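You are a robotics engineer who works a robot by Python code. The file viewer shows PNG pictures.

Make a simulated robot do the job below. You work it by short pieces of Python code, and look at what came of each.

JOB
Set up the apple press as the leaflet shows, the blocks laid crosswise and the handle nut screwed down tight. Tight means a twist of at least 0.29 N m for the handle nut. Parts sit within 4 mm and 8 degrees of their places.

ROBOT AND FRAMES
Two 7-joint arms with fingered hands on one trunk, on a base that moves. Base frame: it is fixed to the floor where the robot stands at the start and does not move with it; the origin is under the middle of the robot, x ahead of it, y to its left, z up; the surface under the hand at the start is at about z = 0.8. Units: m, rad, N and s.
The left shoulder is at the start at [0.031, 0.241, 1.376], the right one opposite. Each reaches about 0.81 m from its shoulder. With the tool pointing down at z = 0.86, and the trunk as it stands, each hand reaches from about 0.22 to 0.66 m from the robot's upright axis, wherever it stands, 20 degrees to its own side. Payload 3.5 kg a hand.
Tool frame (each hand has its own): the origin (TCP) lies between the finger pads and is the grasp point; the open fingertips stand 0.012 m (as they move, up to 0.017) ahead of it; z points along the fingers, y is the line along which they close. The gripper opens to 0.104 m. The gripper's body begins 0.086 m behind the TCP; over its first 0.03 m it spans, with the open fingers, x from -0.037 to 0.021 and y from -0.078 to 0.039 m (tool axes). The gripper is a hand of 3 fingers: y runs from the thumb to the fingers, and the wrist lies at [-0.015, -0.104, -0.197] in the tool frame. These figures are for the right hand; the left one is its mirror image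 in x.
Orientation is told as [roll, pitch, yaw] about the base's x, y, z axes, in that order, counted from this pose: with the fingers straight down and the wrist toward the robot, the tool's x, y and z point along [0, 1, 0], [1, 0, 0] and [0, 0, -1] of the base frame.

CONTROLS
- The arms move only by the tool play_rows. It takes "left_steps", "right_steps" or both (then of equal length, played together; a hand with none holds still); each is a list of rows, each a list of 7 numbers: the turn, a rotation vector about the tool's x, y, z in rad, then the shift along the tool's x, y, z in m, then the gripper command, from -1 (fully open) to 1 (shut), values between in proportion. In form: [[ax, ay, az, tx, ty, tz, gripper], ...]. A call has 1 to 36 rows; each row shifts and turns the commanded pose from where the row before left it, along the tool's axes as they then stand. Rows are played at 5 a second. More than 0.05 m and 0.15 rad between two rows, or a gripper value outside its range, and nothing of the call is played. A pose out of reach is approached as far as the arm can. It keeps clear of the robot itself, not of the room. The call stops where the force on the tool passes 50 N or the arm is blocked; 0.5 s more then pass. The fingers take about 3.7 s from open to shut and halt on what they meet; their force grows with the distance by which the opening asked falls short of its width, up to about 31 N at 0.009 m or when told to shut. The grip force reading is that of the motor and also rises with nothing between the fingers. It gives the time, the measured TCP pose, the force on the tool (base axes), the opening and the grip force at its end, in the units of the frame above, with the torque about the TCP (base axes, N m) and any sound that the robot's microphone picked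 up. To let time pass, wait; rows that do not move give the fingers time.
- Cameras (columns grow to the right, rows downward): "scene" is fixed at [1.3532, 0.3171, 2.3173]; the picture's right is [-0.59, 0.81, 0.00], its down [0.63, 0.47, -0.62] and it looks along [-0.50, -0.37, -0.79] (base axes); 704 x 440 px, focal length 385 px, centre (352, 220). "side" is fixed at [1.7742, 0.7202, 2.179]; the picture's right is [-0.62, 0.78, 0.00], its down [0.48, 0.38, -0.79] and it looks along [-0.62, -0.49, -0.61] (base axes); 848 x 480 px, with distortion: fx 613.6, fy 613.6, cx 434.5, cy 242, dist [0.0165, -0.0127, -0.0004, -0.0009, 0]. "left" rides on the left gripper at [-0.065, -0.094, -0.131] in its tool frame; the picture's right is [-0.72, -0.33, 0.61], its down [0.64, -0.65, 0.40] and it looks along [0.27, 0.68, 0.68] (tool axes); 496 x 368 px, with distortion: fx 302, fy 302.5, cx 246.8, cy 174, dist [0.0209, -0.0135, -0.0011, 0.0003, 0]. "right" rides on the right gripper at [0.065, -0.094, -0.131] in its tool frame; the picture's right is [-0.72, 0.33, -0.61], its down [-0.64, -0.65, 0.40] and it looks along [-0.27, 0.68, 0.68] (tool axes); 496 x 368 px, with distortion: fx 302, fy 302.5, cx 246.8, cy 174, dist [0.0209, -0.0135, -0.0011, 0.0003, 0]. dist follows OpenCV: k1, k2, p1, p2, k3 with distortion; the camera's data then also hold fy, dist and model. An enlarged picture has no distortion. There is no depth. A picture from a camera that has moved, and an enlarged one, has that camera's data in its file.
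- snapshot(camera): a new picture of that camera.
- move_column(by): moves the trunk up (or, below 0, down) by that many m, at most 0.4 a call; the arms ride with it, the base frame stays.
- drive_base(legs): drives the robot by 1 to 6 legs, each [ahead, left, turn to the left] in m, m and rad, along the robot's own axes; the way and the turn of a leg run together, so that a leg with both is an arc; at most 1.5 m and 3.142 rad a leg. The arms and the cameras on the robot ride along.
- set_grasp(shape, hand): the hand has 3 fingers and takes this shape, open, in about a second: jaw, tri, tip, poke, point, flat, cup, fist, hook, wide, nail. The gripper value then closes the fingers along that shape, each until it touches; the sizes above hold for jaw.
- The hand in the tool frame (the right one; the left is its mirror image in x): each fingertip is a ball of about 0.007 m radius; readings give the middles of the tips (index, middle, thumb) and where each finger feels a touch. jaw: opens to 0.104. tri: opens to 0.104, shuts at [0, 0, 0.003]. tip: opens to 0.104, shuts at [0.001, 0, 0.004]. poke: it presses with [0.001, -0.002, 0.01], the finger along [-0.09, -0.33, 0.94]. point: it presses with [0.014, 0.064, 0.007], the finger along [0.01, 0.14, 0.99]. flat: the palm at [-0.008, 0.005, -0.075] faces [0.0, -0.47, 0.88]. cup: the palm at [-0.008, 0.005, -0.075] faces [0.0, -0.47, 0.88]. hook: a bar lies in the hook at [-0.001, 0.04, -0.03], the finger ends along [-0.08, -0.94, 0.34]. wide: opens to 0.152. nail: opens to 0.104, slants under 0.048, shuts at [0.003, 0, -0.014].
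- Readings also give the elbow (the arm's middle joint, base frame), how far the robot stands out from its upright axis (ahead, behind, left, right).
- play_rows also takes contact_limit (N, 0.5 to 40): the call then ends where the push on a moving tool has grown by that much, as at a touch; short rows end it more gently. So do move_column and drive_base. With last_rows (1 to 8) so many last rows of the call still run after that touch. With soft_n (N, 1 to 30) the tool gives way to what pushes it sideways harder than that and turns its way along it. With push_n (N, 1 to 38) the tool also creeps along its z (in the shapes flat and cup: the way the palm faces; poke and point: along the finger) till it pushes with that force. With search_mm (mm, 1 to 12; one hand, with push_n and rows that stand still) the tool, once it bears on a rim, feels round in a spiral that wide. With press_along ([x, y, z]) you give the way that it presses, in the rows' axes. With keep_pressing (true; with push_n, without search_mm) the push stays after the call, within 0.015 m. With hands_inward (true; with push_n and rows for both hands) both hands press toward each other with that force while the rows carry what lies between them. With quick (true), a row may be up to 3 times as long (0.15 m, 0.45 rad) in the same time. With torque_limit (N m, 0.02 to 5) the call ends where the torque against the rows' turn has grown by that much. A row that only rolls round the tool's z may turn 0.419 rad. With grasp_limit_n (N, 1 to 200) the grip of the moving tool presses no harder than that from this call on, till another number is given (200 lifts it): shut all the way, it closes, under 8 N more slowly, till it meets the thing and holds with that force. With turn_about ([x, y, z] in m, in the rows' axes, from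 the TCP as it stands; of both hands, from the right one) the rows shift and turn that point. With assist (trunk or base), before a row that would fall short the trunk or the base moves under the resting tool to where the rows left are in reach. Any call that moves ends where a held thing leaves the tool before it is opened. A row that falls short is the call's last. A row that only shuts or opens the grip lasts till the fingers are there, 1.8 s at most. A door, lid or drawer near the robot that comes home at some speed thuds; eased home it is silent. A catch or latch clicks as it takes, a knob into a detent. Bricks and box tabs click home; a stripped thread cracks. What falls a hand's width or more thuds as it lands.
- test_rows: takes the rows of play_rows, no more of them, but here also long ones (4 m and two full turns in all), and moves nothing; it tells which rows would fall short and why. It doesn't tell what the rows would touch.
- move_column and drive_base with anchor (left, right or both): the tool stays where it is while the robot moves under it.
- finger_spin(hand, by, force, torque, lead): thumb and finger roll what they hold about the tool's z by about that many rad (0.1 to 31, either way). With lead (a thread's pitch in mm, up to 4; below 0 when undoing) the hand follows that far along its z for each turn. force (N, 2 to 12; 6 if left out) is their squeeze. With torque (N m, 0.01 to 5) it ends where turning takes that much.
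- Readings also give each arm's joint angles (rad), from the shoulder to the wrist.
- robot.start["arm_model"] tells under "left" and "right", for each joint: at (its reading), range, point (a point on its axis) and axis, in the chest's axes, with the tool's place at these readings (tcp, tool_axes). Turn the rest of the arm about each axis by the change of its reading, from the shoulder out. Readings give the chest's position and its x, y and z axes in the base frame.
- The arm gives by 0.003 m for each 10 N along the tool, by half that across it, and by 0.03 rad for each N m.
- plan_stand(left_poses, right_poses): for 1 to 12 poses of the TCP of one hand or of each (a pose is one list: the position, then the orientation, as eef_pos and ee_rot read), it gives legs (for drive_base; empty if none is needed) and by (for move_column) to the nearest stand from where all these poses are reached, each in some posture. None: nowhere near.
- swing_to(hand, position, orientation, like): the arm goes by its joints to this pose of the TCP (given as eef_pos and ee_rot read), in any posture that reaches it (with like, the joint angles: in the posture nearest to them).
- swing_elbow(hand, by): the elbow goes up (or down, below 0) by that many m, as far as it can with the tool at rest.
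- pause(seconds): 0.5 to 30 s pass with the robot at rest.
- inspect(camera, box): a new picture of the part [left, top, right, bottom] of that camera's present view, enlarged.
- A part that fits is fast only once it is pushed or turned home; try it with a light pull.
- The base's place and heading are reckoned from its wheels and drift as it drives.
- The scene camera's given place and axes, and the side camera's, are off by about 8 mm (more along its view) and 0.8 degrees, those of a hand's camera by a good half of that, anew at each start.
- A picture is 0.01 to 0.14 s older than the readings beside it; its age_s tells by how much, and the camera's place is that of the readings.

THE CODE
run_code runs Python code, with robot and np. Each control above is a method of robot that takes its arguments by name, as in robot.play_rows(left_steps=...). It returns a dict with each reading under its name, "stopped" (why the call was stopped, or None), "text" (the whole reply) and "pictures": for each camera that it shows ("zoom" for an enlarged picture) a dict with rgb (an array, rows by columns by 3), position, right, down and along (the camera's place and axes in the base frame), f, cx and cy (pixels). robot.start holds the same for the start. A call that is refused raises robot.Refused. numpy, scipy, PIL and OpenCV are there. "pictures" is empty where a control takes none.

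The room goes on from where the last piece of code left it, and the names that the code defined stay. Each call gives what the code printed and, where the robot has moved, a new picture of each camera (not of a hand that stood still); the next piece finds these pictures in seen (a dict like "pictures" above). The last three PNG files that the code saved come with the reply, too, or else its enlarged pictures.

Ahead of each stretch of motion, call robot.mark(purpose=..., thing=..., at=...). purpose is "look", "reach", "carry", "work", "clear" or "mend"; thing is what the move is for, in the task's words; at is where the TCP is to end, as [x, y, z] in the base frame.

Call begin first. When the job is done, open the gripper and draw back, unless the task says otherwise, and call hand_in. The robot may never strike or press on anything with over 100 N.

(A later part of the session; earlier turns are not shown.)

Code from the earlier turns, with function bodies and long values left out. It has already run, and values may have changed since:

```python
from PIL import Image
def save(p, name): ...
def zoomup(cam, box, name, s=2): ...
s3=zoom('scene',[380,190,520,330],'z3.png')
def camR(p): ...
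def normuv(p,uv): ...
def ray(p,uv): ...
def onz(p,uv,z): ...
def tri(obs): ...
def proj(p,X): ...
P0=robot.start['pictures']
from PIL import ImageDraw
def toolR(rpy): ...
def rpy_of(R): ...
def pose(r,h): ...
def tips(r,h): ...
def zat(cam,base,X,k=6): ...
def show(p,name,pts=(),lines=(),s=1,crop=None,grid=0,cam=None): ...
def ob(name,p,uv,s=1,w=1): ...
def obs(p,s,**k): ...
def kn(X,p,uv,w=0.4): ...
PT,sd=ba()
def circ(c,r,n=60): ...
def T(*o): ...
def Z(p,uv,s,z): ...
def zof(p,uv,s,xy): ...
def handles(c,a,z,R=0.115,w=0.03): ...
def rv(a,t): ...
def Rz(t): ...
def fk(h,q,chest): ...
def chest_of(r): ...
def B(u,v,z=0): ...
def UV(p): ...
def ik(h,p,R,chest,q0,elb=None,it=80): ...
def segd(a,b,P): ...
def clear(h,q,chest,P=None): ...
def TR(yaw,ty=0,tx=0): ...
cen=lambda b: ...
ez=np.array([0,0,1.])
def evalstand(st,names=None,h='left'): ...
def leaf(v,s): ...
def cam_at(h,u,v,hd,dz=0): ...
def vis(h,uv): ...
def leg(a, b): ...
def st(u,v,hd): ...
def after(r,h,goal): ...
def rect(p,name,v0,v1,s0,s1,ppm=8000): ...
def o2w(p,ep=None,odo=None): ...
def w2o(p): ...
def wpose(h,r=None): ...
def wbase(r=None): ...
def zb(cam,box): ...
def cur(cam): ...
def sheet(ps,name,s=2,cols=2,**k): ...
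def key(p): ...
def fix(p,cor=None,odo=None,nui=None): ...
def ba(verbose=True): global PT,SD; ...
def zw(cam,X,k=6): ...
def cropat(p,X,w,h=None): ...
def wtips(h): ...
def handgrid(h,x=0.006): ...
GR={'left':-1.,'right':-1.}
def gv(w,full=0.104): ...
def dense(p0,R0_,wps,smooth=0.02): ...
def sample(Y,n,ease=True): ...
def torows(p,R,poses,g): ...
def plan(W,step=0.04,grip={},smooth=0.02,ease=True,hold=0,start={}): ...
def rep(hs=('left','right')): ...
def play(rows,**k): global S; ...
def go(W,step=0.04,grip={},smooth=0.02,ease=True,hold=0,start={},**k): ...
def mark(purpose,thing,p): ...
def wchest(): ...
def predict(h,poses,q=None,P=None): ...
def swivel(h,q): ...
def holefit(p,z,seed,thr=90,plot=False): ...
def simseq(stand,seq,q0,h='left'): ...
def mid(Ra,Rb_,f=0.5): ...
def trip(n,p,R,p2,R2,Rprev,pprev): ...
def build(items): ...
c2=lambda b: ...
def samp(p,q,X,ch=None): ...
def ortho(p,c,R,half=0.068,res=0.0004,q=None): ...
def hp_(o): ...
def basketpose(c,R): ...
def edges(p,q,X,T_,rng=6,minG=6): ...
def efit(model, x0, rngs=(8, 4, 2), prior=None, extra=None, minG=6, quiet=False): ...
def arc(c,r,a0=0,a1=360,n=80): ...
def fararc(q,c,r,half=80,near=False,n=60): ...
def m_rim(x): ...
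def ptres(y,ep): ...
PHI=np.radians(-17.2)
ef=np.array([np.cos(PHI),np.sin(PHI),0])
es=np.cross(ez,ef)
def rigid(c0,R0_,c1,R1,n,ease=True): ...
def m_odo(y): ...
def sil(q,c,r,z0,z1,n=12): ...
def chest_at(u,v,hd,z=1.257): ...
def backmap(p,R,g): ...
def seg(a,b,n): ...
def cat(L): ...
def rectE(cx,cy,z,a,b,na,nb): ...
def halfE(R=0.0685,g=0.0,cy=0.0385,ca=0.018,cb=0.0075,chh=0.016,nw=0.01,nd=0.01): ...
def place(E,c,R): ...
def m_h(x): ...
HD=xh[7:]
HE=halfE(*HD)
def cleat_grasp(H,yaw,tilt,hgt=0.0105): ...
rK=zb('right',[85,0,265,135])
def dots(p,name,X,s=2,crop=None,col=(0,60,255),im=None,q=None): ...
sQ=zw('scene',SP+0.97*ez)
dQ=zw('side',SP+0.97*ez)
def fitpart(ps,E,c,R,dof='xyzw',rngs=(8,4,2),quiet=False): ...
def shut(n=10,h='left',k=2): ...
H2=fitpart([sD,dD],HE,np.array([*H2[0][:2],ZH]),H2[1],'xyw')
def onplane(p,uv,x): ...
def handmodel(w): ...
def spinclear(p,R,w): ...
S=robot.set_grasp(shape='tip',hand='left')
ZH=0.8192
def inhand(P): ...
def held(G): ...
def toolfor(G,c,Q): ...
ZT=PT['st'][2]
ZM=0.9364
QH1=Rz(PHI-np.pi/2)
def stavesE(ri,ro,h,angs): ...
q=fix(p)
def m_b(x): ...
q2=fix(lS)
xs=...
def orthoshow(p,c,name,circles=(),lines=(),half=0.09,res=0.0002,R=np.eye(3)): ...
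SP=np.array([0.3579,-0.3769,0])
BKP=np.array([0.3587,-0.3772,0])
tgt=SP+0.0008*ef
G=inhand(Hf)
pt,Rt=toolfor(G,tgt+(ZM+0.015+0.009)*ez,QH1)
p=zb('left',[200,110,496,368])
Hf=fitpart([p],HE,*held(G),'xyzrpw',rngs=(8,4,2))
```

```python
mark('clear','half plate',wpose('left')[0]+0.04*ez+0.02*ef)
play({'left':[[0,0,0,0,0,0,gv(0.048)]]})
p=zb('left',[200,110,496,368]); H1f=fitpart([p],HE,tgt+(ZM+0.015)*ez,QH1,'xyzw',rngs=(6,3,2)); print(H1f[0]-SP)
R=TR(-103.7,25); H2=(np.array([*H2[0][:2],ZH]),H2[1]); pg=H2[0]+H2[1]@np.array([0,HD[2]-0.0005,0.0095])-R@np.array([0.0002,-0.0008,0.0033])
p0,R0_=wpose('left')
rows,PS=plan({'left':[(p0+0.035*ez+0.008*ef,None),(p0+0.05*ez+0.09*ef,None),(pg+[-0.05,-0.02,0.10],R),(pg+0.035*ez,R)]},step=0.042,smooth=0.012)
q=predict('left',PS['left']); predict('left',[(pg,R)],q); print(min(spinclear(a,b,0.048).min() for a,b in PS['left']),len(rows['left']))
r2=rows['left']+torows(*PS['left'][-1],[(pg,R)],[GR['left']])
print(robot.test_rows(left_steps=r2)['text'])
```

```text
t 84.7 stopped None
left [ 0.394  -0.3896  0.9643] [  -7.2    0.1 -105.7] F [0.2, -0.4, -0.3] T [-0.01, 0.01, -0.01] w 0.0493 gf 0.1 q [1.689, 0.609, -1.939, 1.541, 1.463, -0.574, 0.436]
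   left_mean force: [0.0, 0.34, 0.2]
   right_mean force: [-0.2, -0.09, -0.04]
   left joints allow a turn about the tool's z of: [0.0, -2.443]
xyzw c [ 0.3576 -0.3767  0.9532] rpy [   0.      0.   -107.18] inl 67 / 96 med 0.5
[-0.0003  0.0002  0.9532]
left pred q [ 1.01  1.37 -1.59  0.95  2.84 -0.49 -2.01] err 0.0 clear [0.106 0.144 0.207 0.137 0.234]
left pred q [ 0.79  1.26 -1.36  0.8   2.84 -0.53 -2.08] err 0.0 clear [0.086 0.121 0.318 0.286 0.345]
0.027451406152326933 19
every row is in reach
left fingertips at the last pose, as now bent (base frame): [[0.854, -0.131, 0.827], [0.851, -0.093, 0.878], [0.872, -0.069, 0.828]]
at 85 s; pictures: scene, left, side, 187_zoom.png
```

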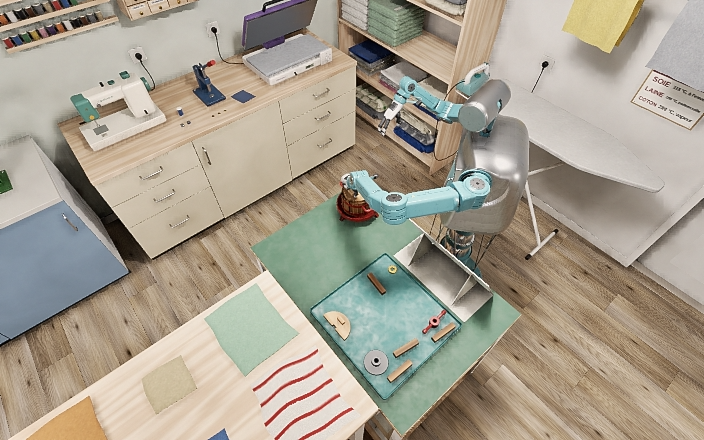

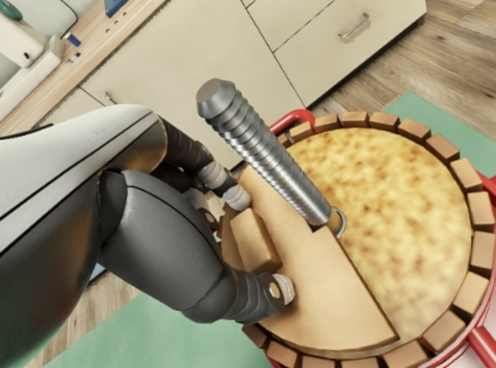

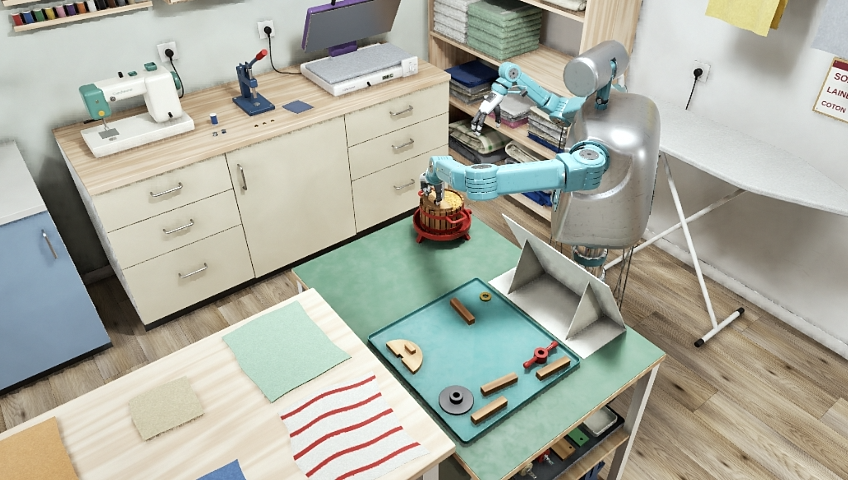

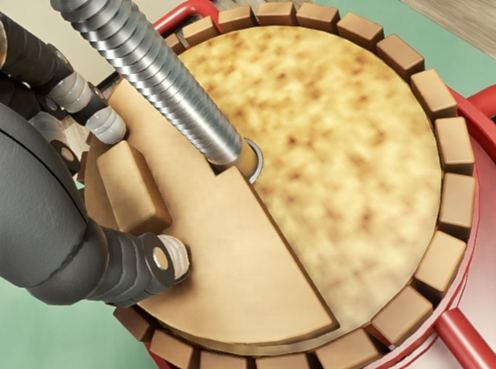

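```python
def armstate(): q=S['left_joint angles']; print('swivel',swivel('left',q),'clear',clear('left',q,wchest()).round(3),'chest',S['chest position'])
mark('reach','half plate',pg); play(rows); armstate()
p=zb('left',[200,110,496,368]); Hf=fitpart([p],HE,*H2,'xyzw'); dots(p,'z1.png',place(HE,*Hf)[0],s=1.5); print(H2[0])
```

```text
t 89.1 stopped None
left [ 0.8813 -0.0878  0.8661] [  24.5    0.  -103.8] F [-0.7, 1.2, 0.1] T [0.0, 0.04, -0.01] w 0.0493 gf 0.0 q [1.066, 1.353, -1.667, 0.922, 2.882, -0.51, -2.028]
   left joints allow a turn about the tool's z of: [0.524, -0.873]
swivel 118.9 clear [0.106 0.145 0.317 0.295 0.355] chest [0.0984, 0.0766, 1.2577]
xyzw c [ 0.9222 -0.0917  0.8201] rpy [ 0.    0.   76.33] inl 83 / 96 med 0.25
[ 0.9228 -0.0945  0.8192]
at 89 s; pictures: scene, left, side, z1.png
```

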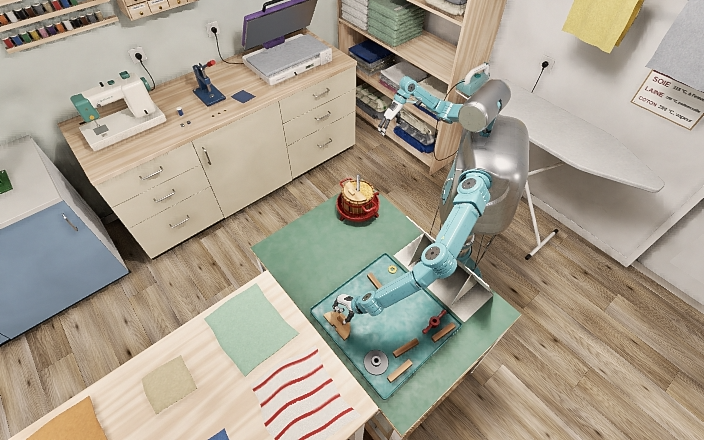

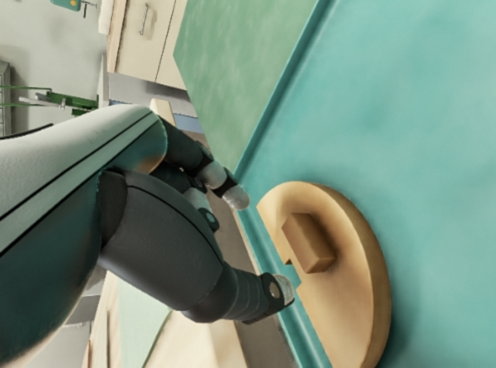

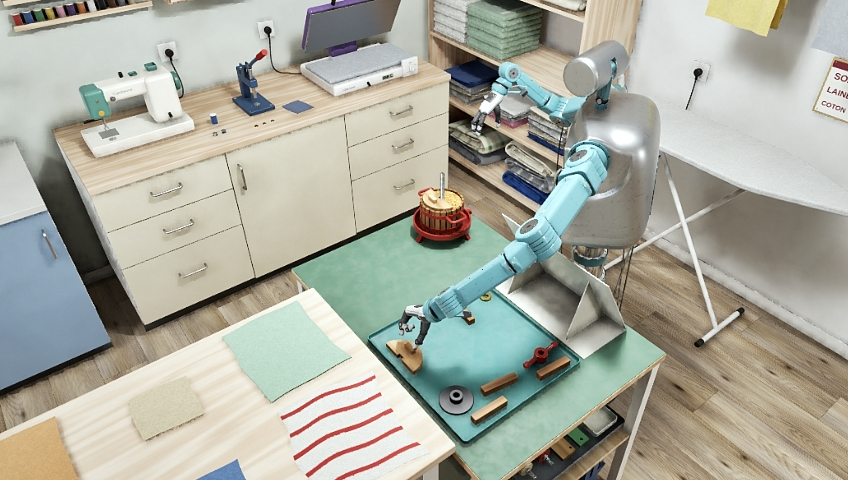

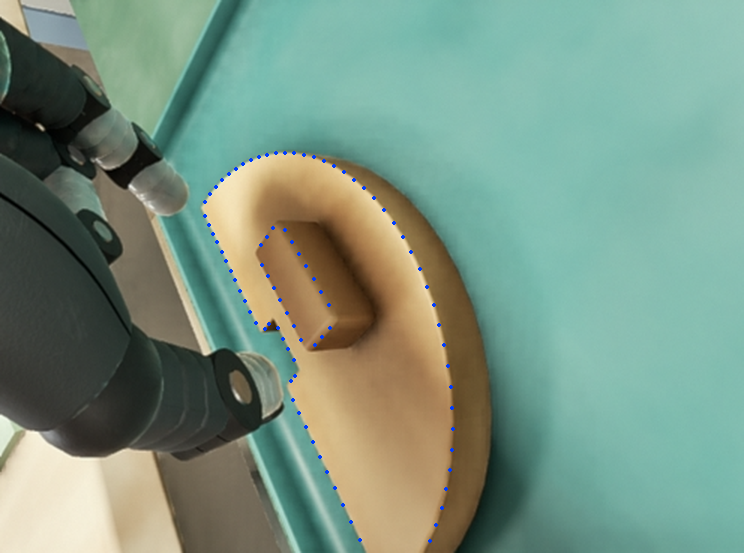

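```python
H2=Hf; pg=H2[0]+H2[1]@np.array([0,HD[2],0.0092])-R@np.array([0.0002,-0.0008,0.0033])
go({'left':[(pg+0.015*ez,R),(pg,R)]},step=0.012,smooth=0.005,hold=1)
p=zb('left',[190,130,430,368]); Hf=fitpart([p],HE,*H2,'xyzw'); t_=(wtips('left')-Hf[0])@Hf[1]; print(t_)
if np.abs(t_[[0,2],1]-HD[2]).max()<0.0025 and t_[[0,2],2].max()<0.012:
    shut(6,k=1)
    p=zb('left',[190,130,430,368]); Hf=fitpart([p],HE,*Hf,'xyzrpw',rngs=(10,6,3,2)); print((wtips('left')-Hf[0])@Hf[1])
dots(p,'z1.png',place(HE,*Hf)[0],s=1.5)
```

```text
t 90.5 stopped None
left [ 0.8818 -0.0832  0.8317] [  25.3    0.1 -103.9] F [1.3, 1.2, -0.3] T [-0.01, 0.0, -0.05] w 0.0494 gf 0.2 q [0.796, 1.272, -1.379, 0.815, 2.88, -0.524, -2.114]
   left joints allow a turn about the tool's z of: [0.349, -1.047]
xyzw c [ 0.9209 -0.092   0.8219] rpy [ 0.    0.   76.63] inl 53 / 96 med 0.5
[[-0.0329  0.0388  0.0059]
 [ 0.0028  0.0517  0.0558]
 [ 0.0322  0.0397  0.0076]]
t 92.1 stopped None
left [ 0.8817 -0.0831  0.8317] [  25.3    0.1 -103.9] F [0.0, -1.2, 0.2] T [-0.01, 0.0, 0.0] w 0.0332 gf 3.5 q [0.796, 1.272, -1.381, 0.817, 2.88, -0.522, -2.114]
   left_mean force: [0.17, -0.26, 0.23]
   left_touch: [[-0.0004, 0.0186, 0.0038], -, [0.0002, -0.0181, 0.0046]]
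   right_mean force: [0.18, -0.04, 0.17]
   left joints allow a turn about the tool's z of: [0.349, -1.047]
[[-0.0003, 0.0228, 0.0037], [0.0088, -0.0035, -0.0517], [-0.0004, -0.0242, 0.003]]
xyzrpw c [ 0.92   -0.0903  0.8222] rpy [ 1.44 -0.19 76.63] inl 62 / 96 med 0.25
[[-0.0247  0.038   0.0052]
 [ 0.0019  0.0545  0.0587]
 [ 0.0223  0.0379  0.0056]]
at 92 s; pictures: scene, left, side, z1.png
```

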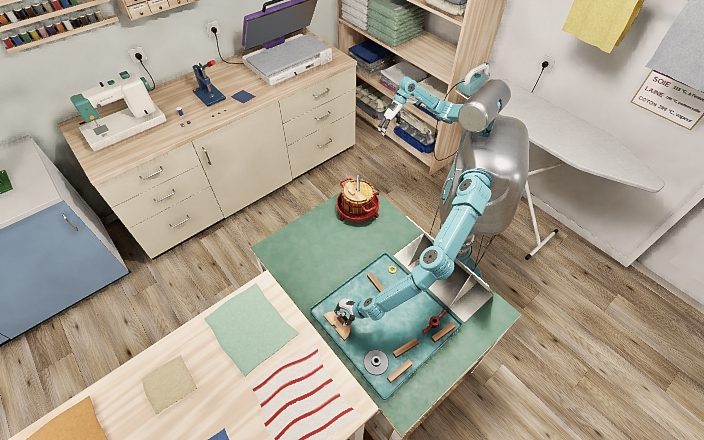

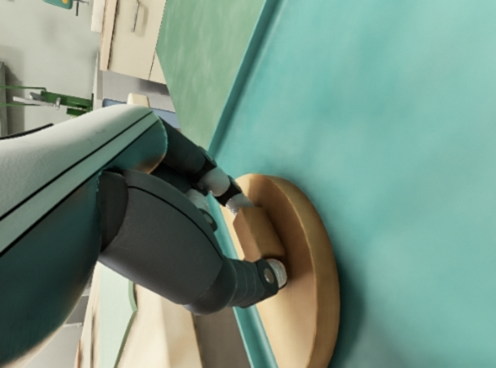

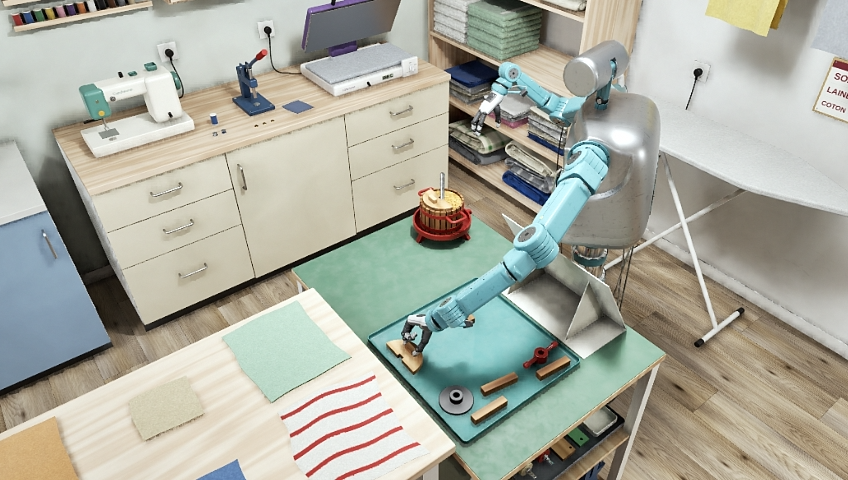

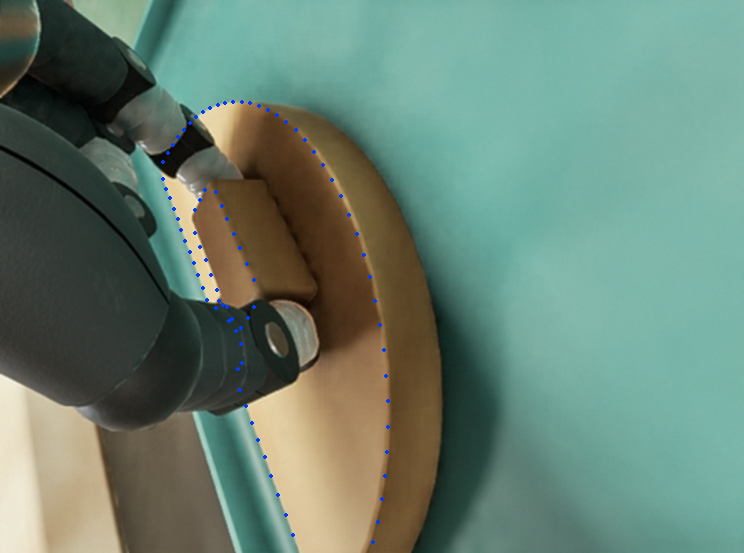

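```python
G=inhand(Hf); QH2=Rz(PHI+np.pi/2)
mark('carry','half plate',SP-0.04*ef+0.965*ez)
rows,PS=plan({'left':[(wpose('left')[0]+0.035*ez-0.005*B(1,0),None)]},step=0.012); rows['left']=[[0,0,0,0,0,0,1]]+rows['left']; play(rows)
p=zb('left',[190,130,430,368]); Hf=fitpart([p],HE,*held(G),'xyzrpw',rngs=(10,6,3,2)); print((wtips('left')-Hf[0])@Hf[1]); G=inhand(Hf)
pt,Rt=toolfor(G,SP+(0.952+0.02)*ez-0.014*ef,QH2); p0,R0_=wpose('left')
rows,PS=plan({'left':[(p0+[-0.03,-0.02,0.05],None),(B(0.68,-0.11,0.99),None),(B(0.46,-0.16,1.0),Rt),(B(0.345,-0.19,1.0),Rt),(pt-0.02*ef+0.005*ez,Rt),(pt,Rt)]},step=0.033,smooth=0.015)
predict('left',PS['left']); print(len(rows['left']),min(spinclear(a,b,0.03).min() for a,b in PS['left']))
def partspin(E,G,poses): return min(np.linalg.norm((place(E,a+b@G[0],b@G[1])[0]-SP)[:,:2],axis=1).min() for a,b in poses)-0.008
print(partspin(HE,G,PS['left'][:-3]))
if S['left_gripper_force']>5 and S['left_grip_width']>0.025 and abs(Hf[1][2,2])>0.99:
    play(rows); armstate()
    p=zb('left',[170,70,470,368]); Hf=fitpart([p],HE,*held(G),'xyzrpw',rngs=(8,4,2))
    dots(p,'z1.png',np.vstack([place(HE,*Hf)[0],arc(BKP+(ZM+0.007)*ez,0.071)[0]]),s=2)
```

```text
t 93.8 stopped None
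left [ 0.8783 -0.0811  0.867 ] [  25.3    0.1 -103.9] F [-0.6, 0.3, -1.0] T [0.02, -0.03, 0.03] w 0.0331 gf 5.6 q [0.756, 1.386, -1.265, 0.99, 2.691, -0.489, -1.934]
   left_touch: [[-0.0004, 0.0179, 0.0041], -, [0.0004, -0.019, 0.003]]
   left joints allow a turn about the tool's z of: [0.698, -0.873]
xyzrpw c [ 0.9163 -0.0884  0.8495] rpy [ 7.37 -1.37 77.24] inl 65 / 96 med 0.25
[[-0.0225  0.0389  0.0098]
 [ 0.0032  0.0643  0.0662]
 [ 0.0235  0.0385  0.0106]]
left pred q [ 1.18  0.3  -1.4   1.9   0.3  -1.6   0.58] err 0.0 clear [0.021 0.015 0.081 0.037 0.133]
27 0.03388616080408009
0.02682539791505463
t 99.6 stopped None
left [ 0.3056 -0.3644  0.9852] [  32.4   -0.9 -108.3] F [-0.5, -0.2, -0.7] T [0.01, 0.0, 0.02] w 0.0331 gf 5.7 q [1.136, 0.286, -1.34, 1.887, 0.272, -1.606, 0.525]
   left_touch: [[0.0002, 0.0178, 0.0037], -, [-0.0001, -0.0176, 0.0025]]
   left joints allow a turn about the tool's z of: [2.443, -1.396]
swivel 67.7 clear [0.015 0.018 0.219 0.225 0.27 ] chest [0.0987, 0.0765, 1.2575]
xyzrpw c [ 0.3439 -0.3745  0.9729] rpy [ 0.21  0.3  73.6 ] inl 59 / 96 med 0.37
at 100 s; pictures: scene, left, side, z1.png
```

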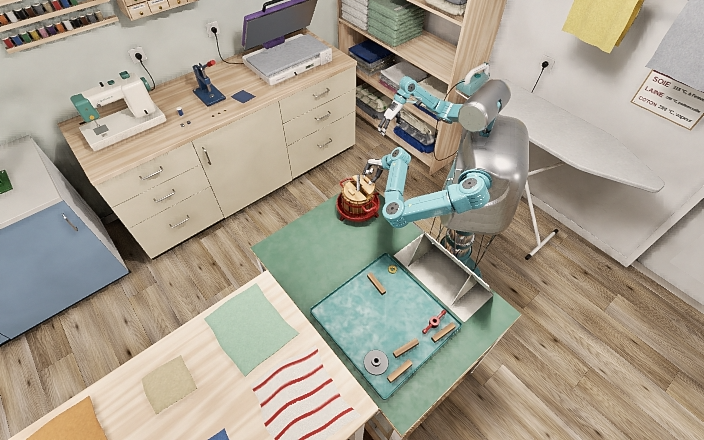

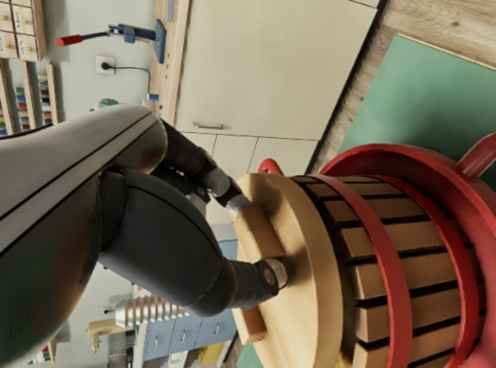

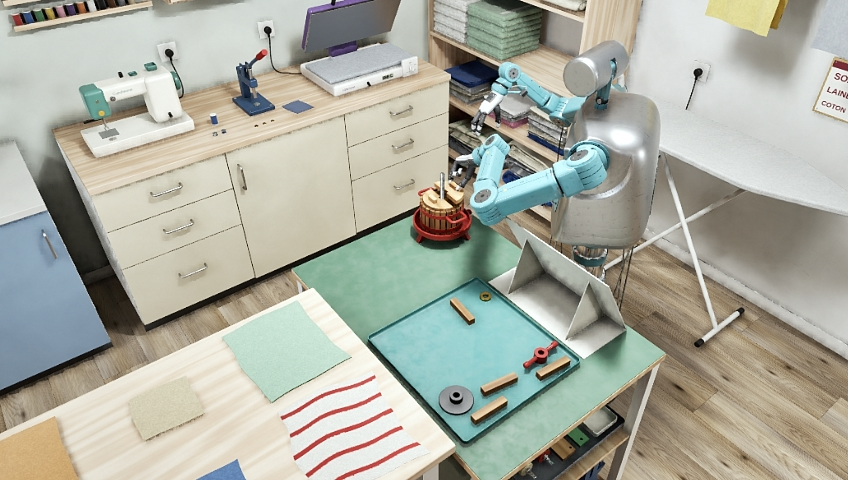

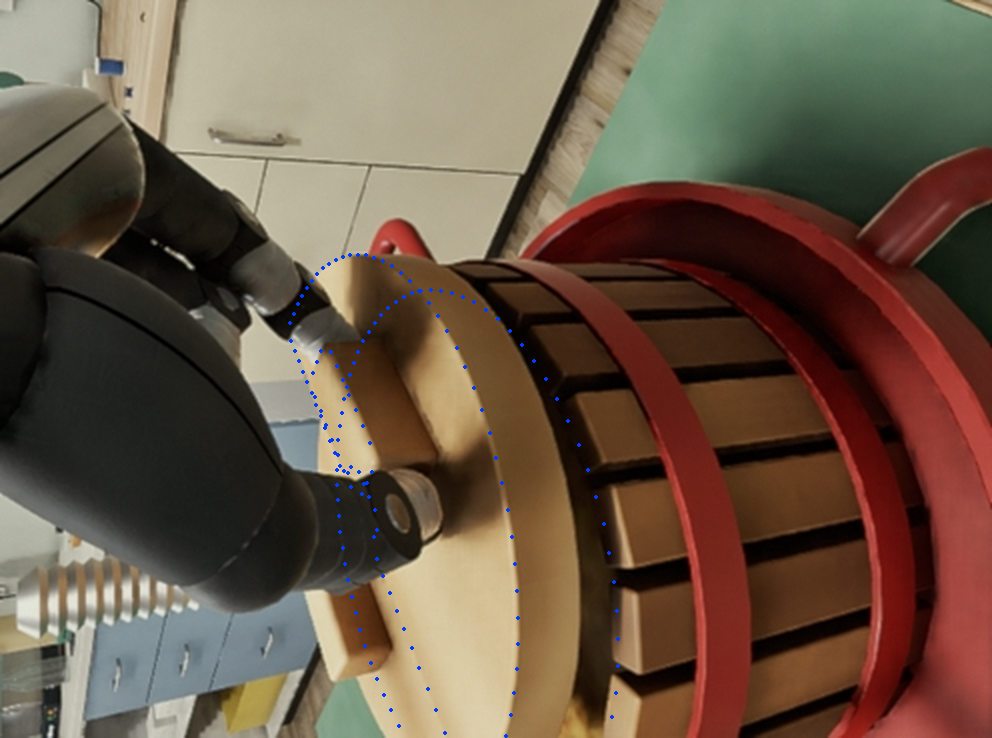

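```python
G=inhand(Hf)
S=robot.swing_elbow(hand='left',by=0.10); rep(['left']); armstate()
c0=SP+0.96*ez; sD=zw('scene',c0); dD=zw('side',c0); rL=zb('right',[120,0,250,90])
Ha=fitpart([sD,dD],HE,*H1f,'xyw',rngs=(3,2,2)); Ha=fitpart([sD,dD],HE,H1f[0]-0.0012*ez,H1f[1],'xyw',rngs=(3,2,2))
print('held',held(G)[0]); Hb=fitpart([sD,dD],HE,*held(G),'xyw',rngs=(4,2,2)); Hc=fitpart([sD,dD,rL],HE,*Hb,'xyzrpw',rngs=(4,2,2))
ims=[dots(sD,'z1.png',np.vstack([place(HE,*Ha)[0],place(HE,*Hc)[0]]),s=4,crop=cropat(sD,c0,110,80)),dots(rL,'z2.png',place(HE,*Hc)[0],s=1.5)]
print('leaflet corner',proj(fix(P0['scene']),PT['lf']))
s_=zb('scene',[380,190,520,330]); Image.fromarray(np.hstack([s3['rgb'][60:430,160:500],s_['rgb'][60:430,160:500]])).save('z3.png')
```

```text
t 100.7 stopped None
left [ 0.3052 -0.3641  0.9852] [  32.3   -1.1 -108.3] F [-0.3, -0.7, -0.7] T [-0.02, 0.0, 0.04] w 0.0331 gf 5.7 q [1.52, 0.297, -1.752, 1.89, 0.517, -1.454, 0.892]
   left_touch: [[0.0, 0.0176, 0.0035], -, [0.0001, -0.0178, 0.0036]]
swivel 94.9 clear [0.103 0.103 0.219 0.224 0.27 ] chest [0.0982, 0.0766, 1.258]
xyw c [ 0.3578 -0.3773  0.9532] rpy [   0.      0.   -107.32] inl 187 / 192 med 0.0
xyw c [ 0.3567 -0.3781  0.952 ] rpy [   0.      0.   -107.28] inl 184 / 192 med 0.25
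held [ 0.3435 -0.3743  0.9728]
xyw c [ 0.3457 -0.3764  0.9728] rpy [ 0.33  0.52 72.33] inl 160 / 192 med 0.25
xyzrpw c [ 0.3454 -0.3767  0.9725] rpy [ 0.41  0.83 72.61] inl 192 / 288 med 0.25
leaflet corner [[393.5207 255.6183]]
at 101 s; pictures: scene, side, z1.png, z2.png, z3.png
```

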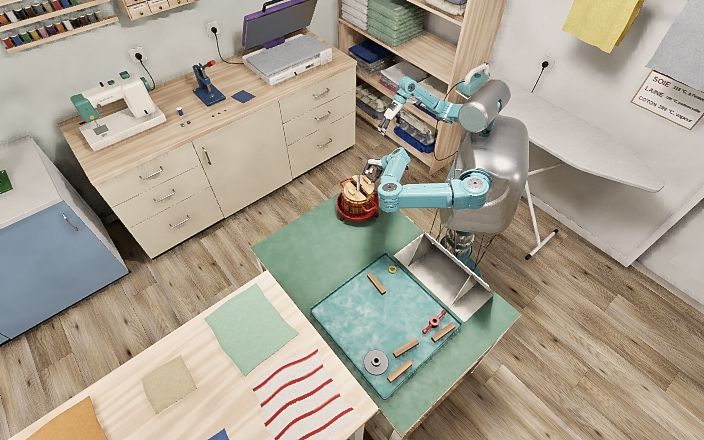

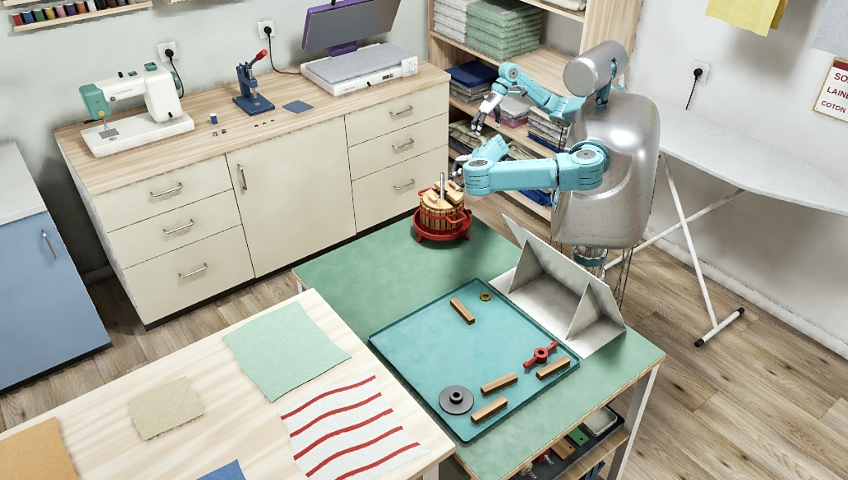

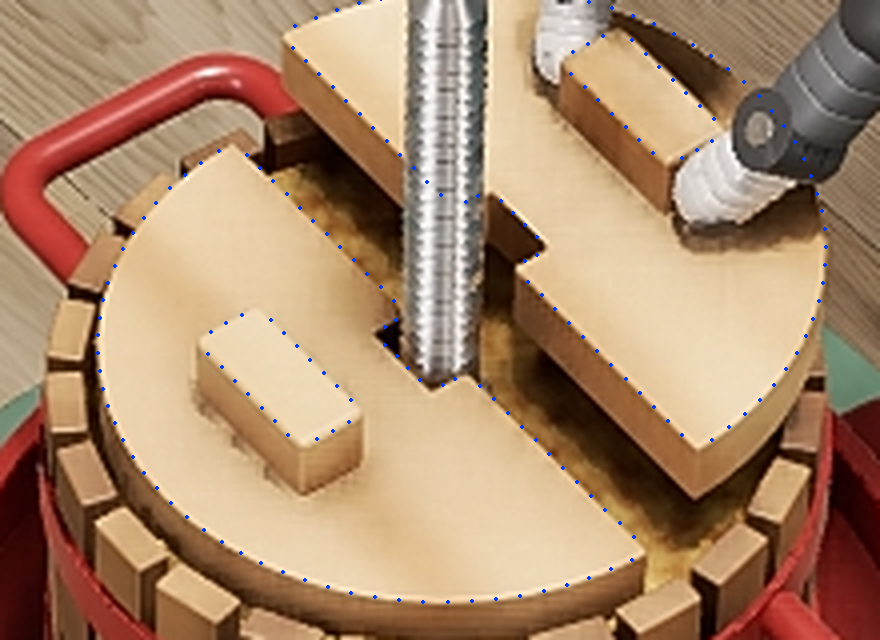

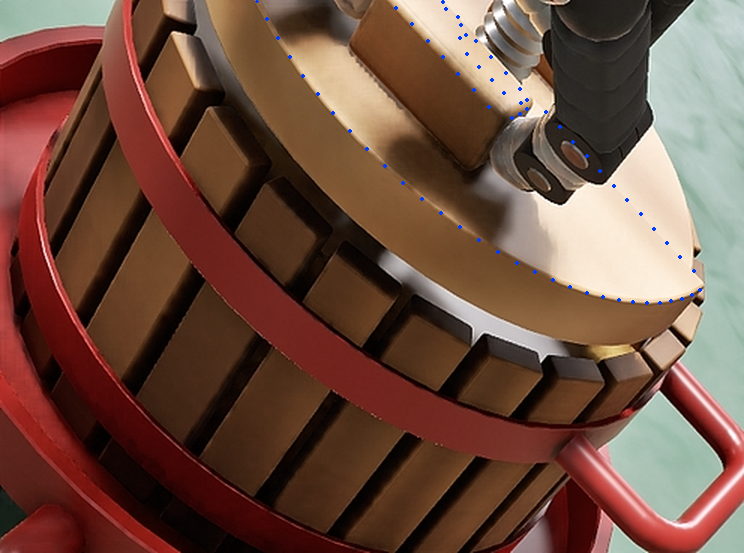

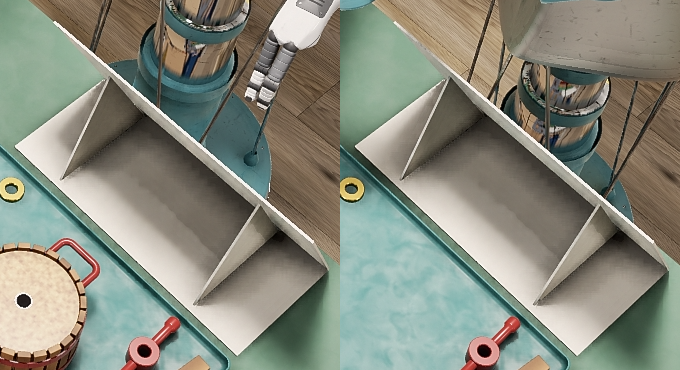

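```python
ZP=0.9528; H1f=(np.array([0.3575,-0.3775,ZP]),H1f[1]); tgt=np.array([*H1f[0][:2],0])-0.0003*ef
G=inhand(Hc); pt,Rt=toolfor(G,tgt+(ZP+0.010)*ez,QH2)
go({'left':[(pt+0.003*ez-0.005*ef,Rt),(pt,Rt)]},step=0.005,smooth=0.002,hold=1)
def fixedfit(E,G,dof='xyzw',right=True,**k):
    global sD,dD,rL
    c,Q=held(G); sD=zw('scene',c); dD=zw('side',c); ps=[sD,dD]
    if right: rL=zb('right',[120,0,250,90]); ps.append(rL)
    return fitpart(ps,E,c,Q,dof,rngs=(4,2,2),**k)
Hc=fixedfit(HE,G,'xyzrpw'); print(Hc[0]-tgt); G=inhand(Hc)
if np.linalg.norm((Hc[0]-tgt)[:2])<0.003:
    pt,Rt=toolfor(G,tgt+(ZP+0.009)*ez,QH2)
    go({'left':[(pt,Rt),(pt-0.013*ez,Rt)]},step=0.002,smooth=0,ease=False,contact_limit=2)
    Hc=fixedfit(HE,G,'xyzrpw'); print(Hc[0]-tgt)
dots(sD,'z1.png',place(HE,*Hc)[0],s=4,crop=cropat(sD,c0,110,80)); dots(rL,'z2.png',place(HE,*Hc)[0],s=1.5)
```

```text
t 102.4 stopped None
left [ 0.3165 -0.3631  0.9758] [  32.8   -0.3 -108. ] F [0.2, -0.4, -0.6] T [0.0, -0.01, 0.01] w 0.0325 gf 6.4 q [1.504, 0.318, -1.761, 1.878, 0.504, -1.436, 0.88]
   left_touch: [[0.001, 0.0172, 0.0042], -, [0.0008, -0.0192, 0.0027]]
   left joints allow a turn about the tool's z of: [2.443, -0.873]
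xyzrpw c [ 0.3573 -0.3772  0.9626] rpy [ 0.64  0.26 71.3 ] inl 193 / 288 med 0.25
[0.0001 0.0002 0.9626]
t 104.5 stopped stopped in row 8 (left hand): the force on the tool changed by as much as was asked; the commanded pose now lies on the row's line, as far along as the tool got
left [ 0.3165 -0.3669  0.9721] [  33.5   -0.3 -106.9] F [1.2, 0.6, 0.8] T [0.0, 0.03, -0.01] w 0.0304 gf 6.0 q [1.51, 0.293, -1.78, 1.852, 0.503, -1.447, 0.899]
   left_touch: [[0.0005, 0.017, 0.0041], -, [0.0, -0.0182, 0.0026]]
   left joints allow a turn about the tool's z of: [2.443, -0.873]
   stopped in row 8 (left hand): the force on the tool changed by as much as was asked; the commanded pose now lies on the row's line, as far along as the tool got
xyzrpw c [ 0.3575 -0.3778  0.9589] rpy [ 0.94  0.92 73.67] inl 204 / 288 med 0.25
[ 0.0003 -0.0004  0.9589]
at 105 s; pictures: scene, left, side, z1.png, z2.png
```

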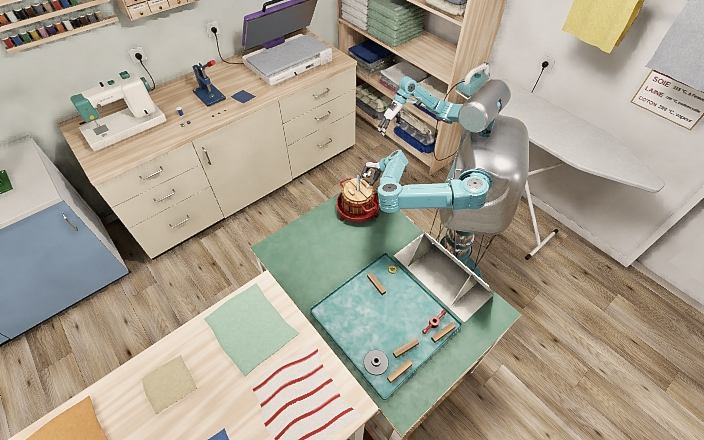

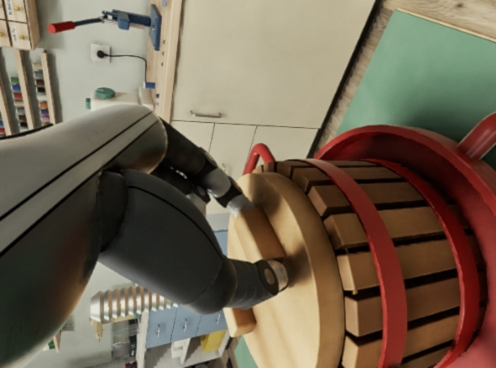

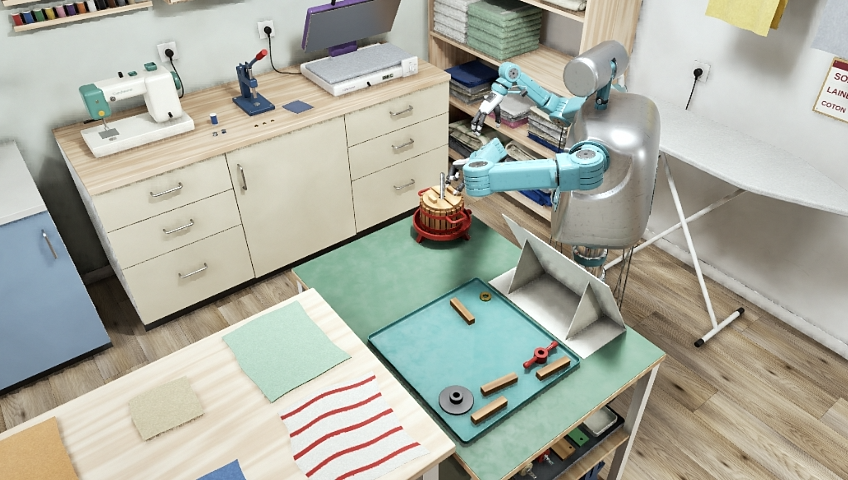

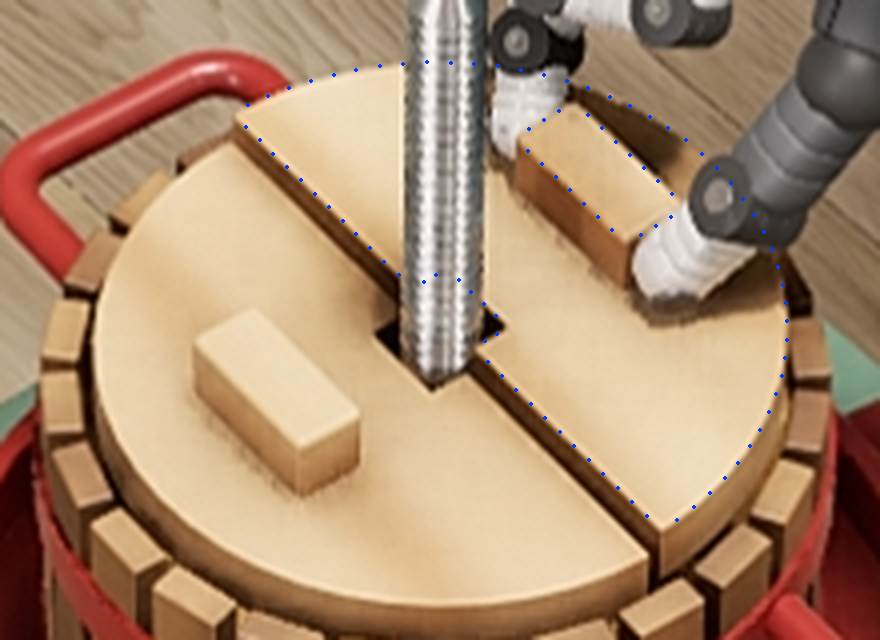

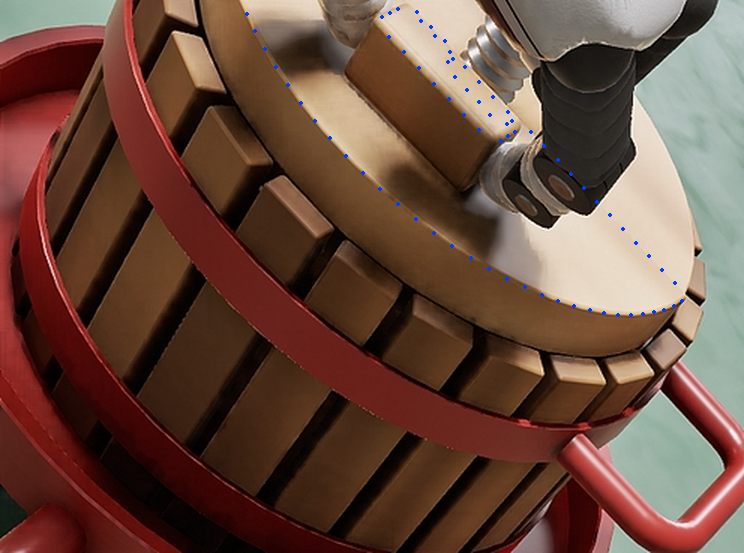

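```python
pl_=zb('left',[250,150,420,368]); show(pl_,'z1.png',s=2)
rM=zb('right',[170,20,253,82]); show(rM,'z2.png',s=2)
def m_b(x):
    c=np.array([x[0],x[1],x[4]]); 
    return [(p_,fix(p_),*place(stavesE(x[2],x[3],0,np.degrees(PHI)+15*np.array(k)),c,np.eye(3))) for p_,k in((sQ,range(24)),(dQ,range(24)),(rK,range(9,22)))]
xb=efit(m_b,[*BKP[:2],0.0705,0.0785,0.9435],rngs=(3,2,2))
dots(rK,'z3.png',m_b(xb)[2][2],s=2)
```

```text
efit n 354 med 0.25 [ 0.3588 -0.3777  0.0703  0.078   0.9444]
at 105 s; pictures: z1.png, z2.png, z3.png
```

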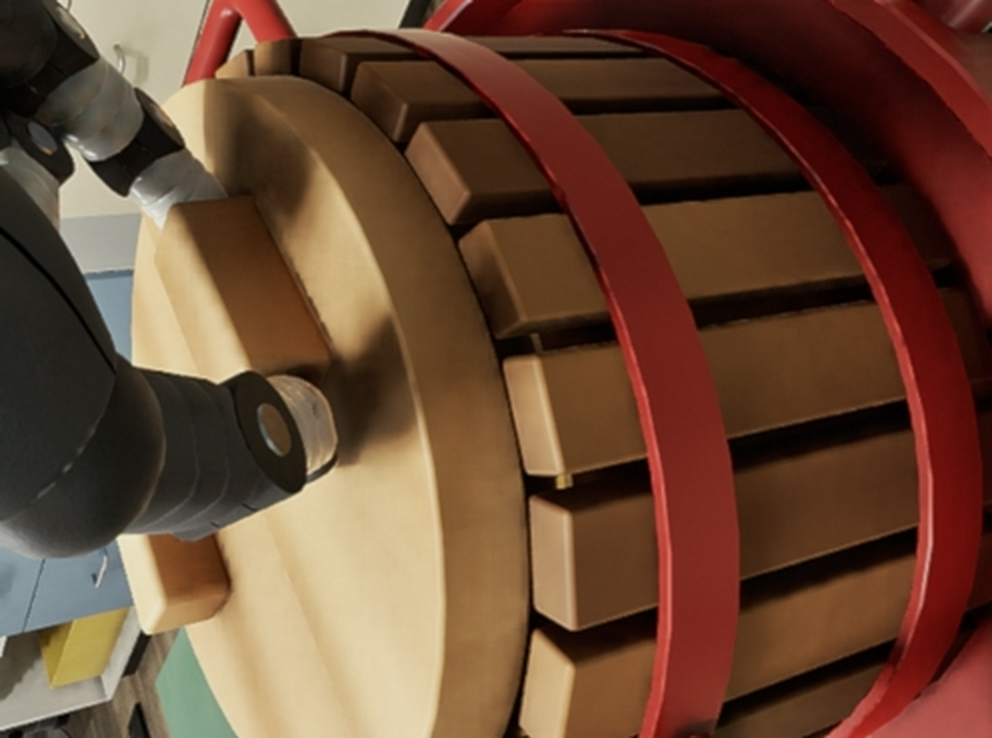

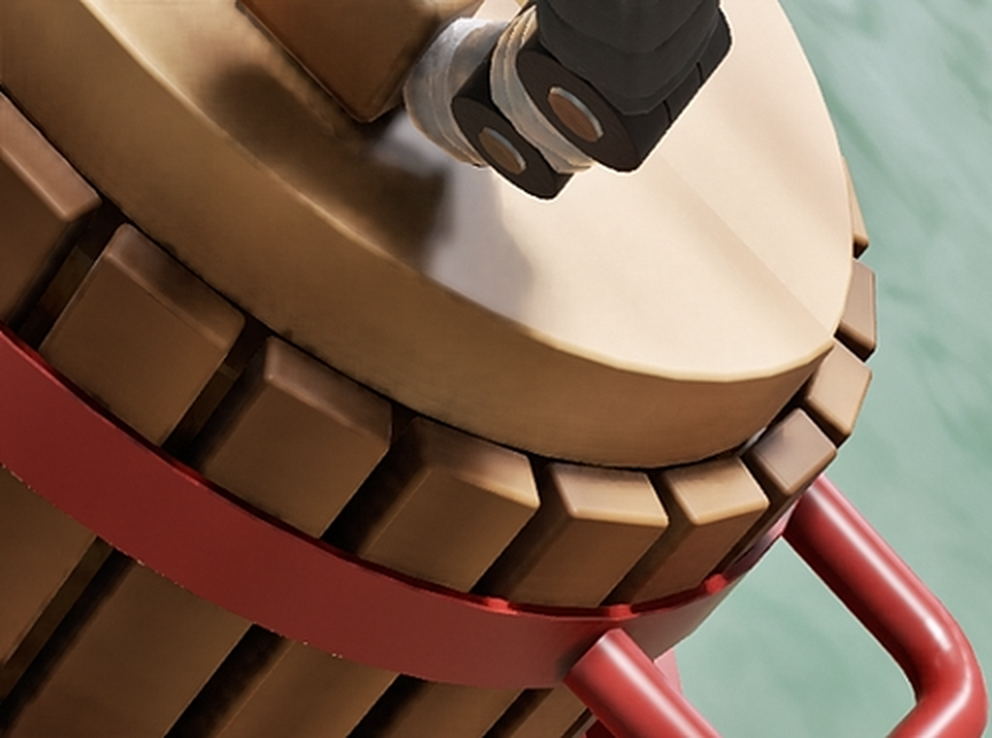

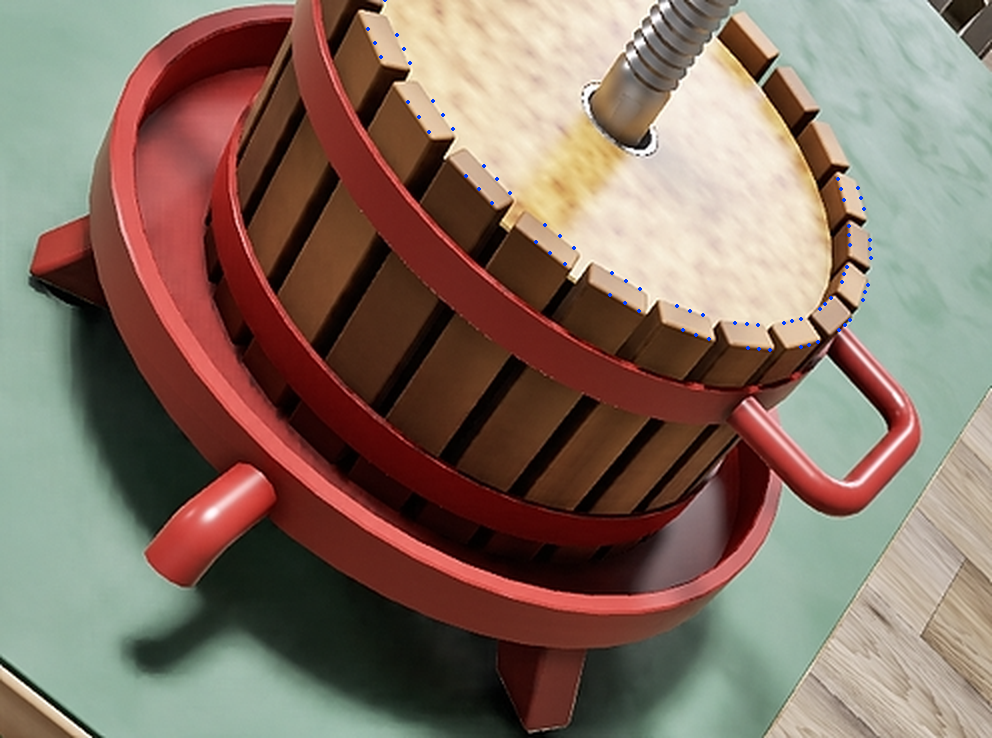

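```python
p0,R0_=wpose('left'); d=0.0018*ef+0.0016*es; Rn=Rz(np.radians(-0.7))@R0_
go({'left':[(p0+d+0.0008*ez,Rn),(p0+d-0.009*ez,Rn)]},step=0.0015,smooth=0,ease=False,contact_limit=2.5)
Hc=fixedfit(HE,G,'xyzrpw'); print(Hc[0]-tgt)
dots(sD,'z1.png',place(HE,*Hc)[0],s=4,crop=cropat(sD,c0,110,80)); dots(rL,'z2.png',place(HE,*Hc)[0],s=1.5)
```

```text
t 107.2 stopped stopped in row 10 (left hand): the force on the tool changed by as much as was asked; the commanded pose now lies on the row's line, as far along as the tool got
left [ 0.3185 -0.3638  0.9644] [  33.7    0.2 -107.4] F [-0.1, 0.4, -0.1] T [0.02, 0.02, 0.01] w 0.0305 gf 6.3 q [1.497, 0.3, -1.789, 1.854, 0.489, -1.438, 0.894]
   left_touch: [[-0.0005, 0.0167, 0.0049], -, [0.0002, -0.0188, 0.003]]
   left joints allow a turn about the tool's z of: [2.443, -0.873]
   stopped in row 10 (left hand): the force on the tool changed by as much as was asked; the commanded pose now lies on the row's line, as far along as the tool got
xyzrpw c [ 0.3594 -0.3768  0.953 ] rpy [-0.3   0.25 71.73] inl 199 / 288 med 0.25
[0.0022 0.0007 0.953 ]
at 107 s; pictures: scene, left, side, z1.png, z2.png
```

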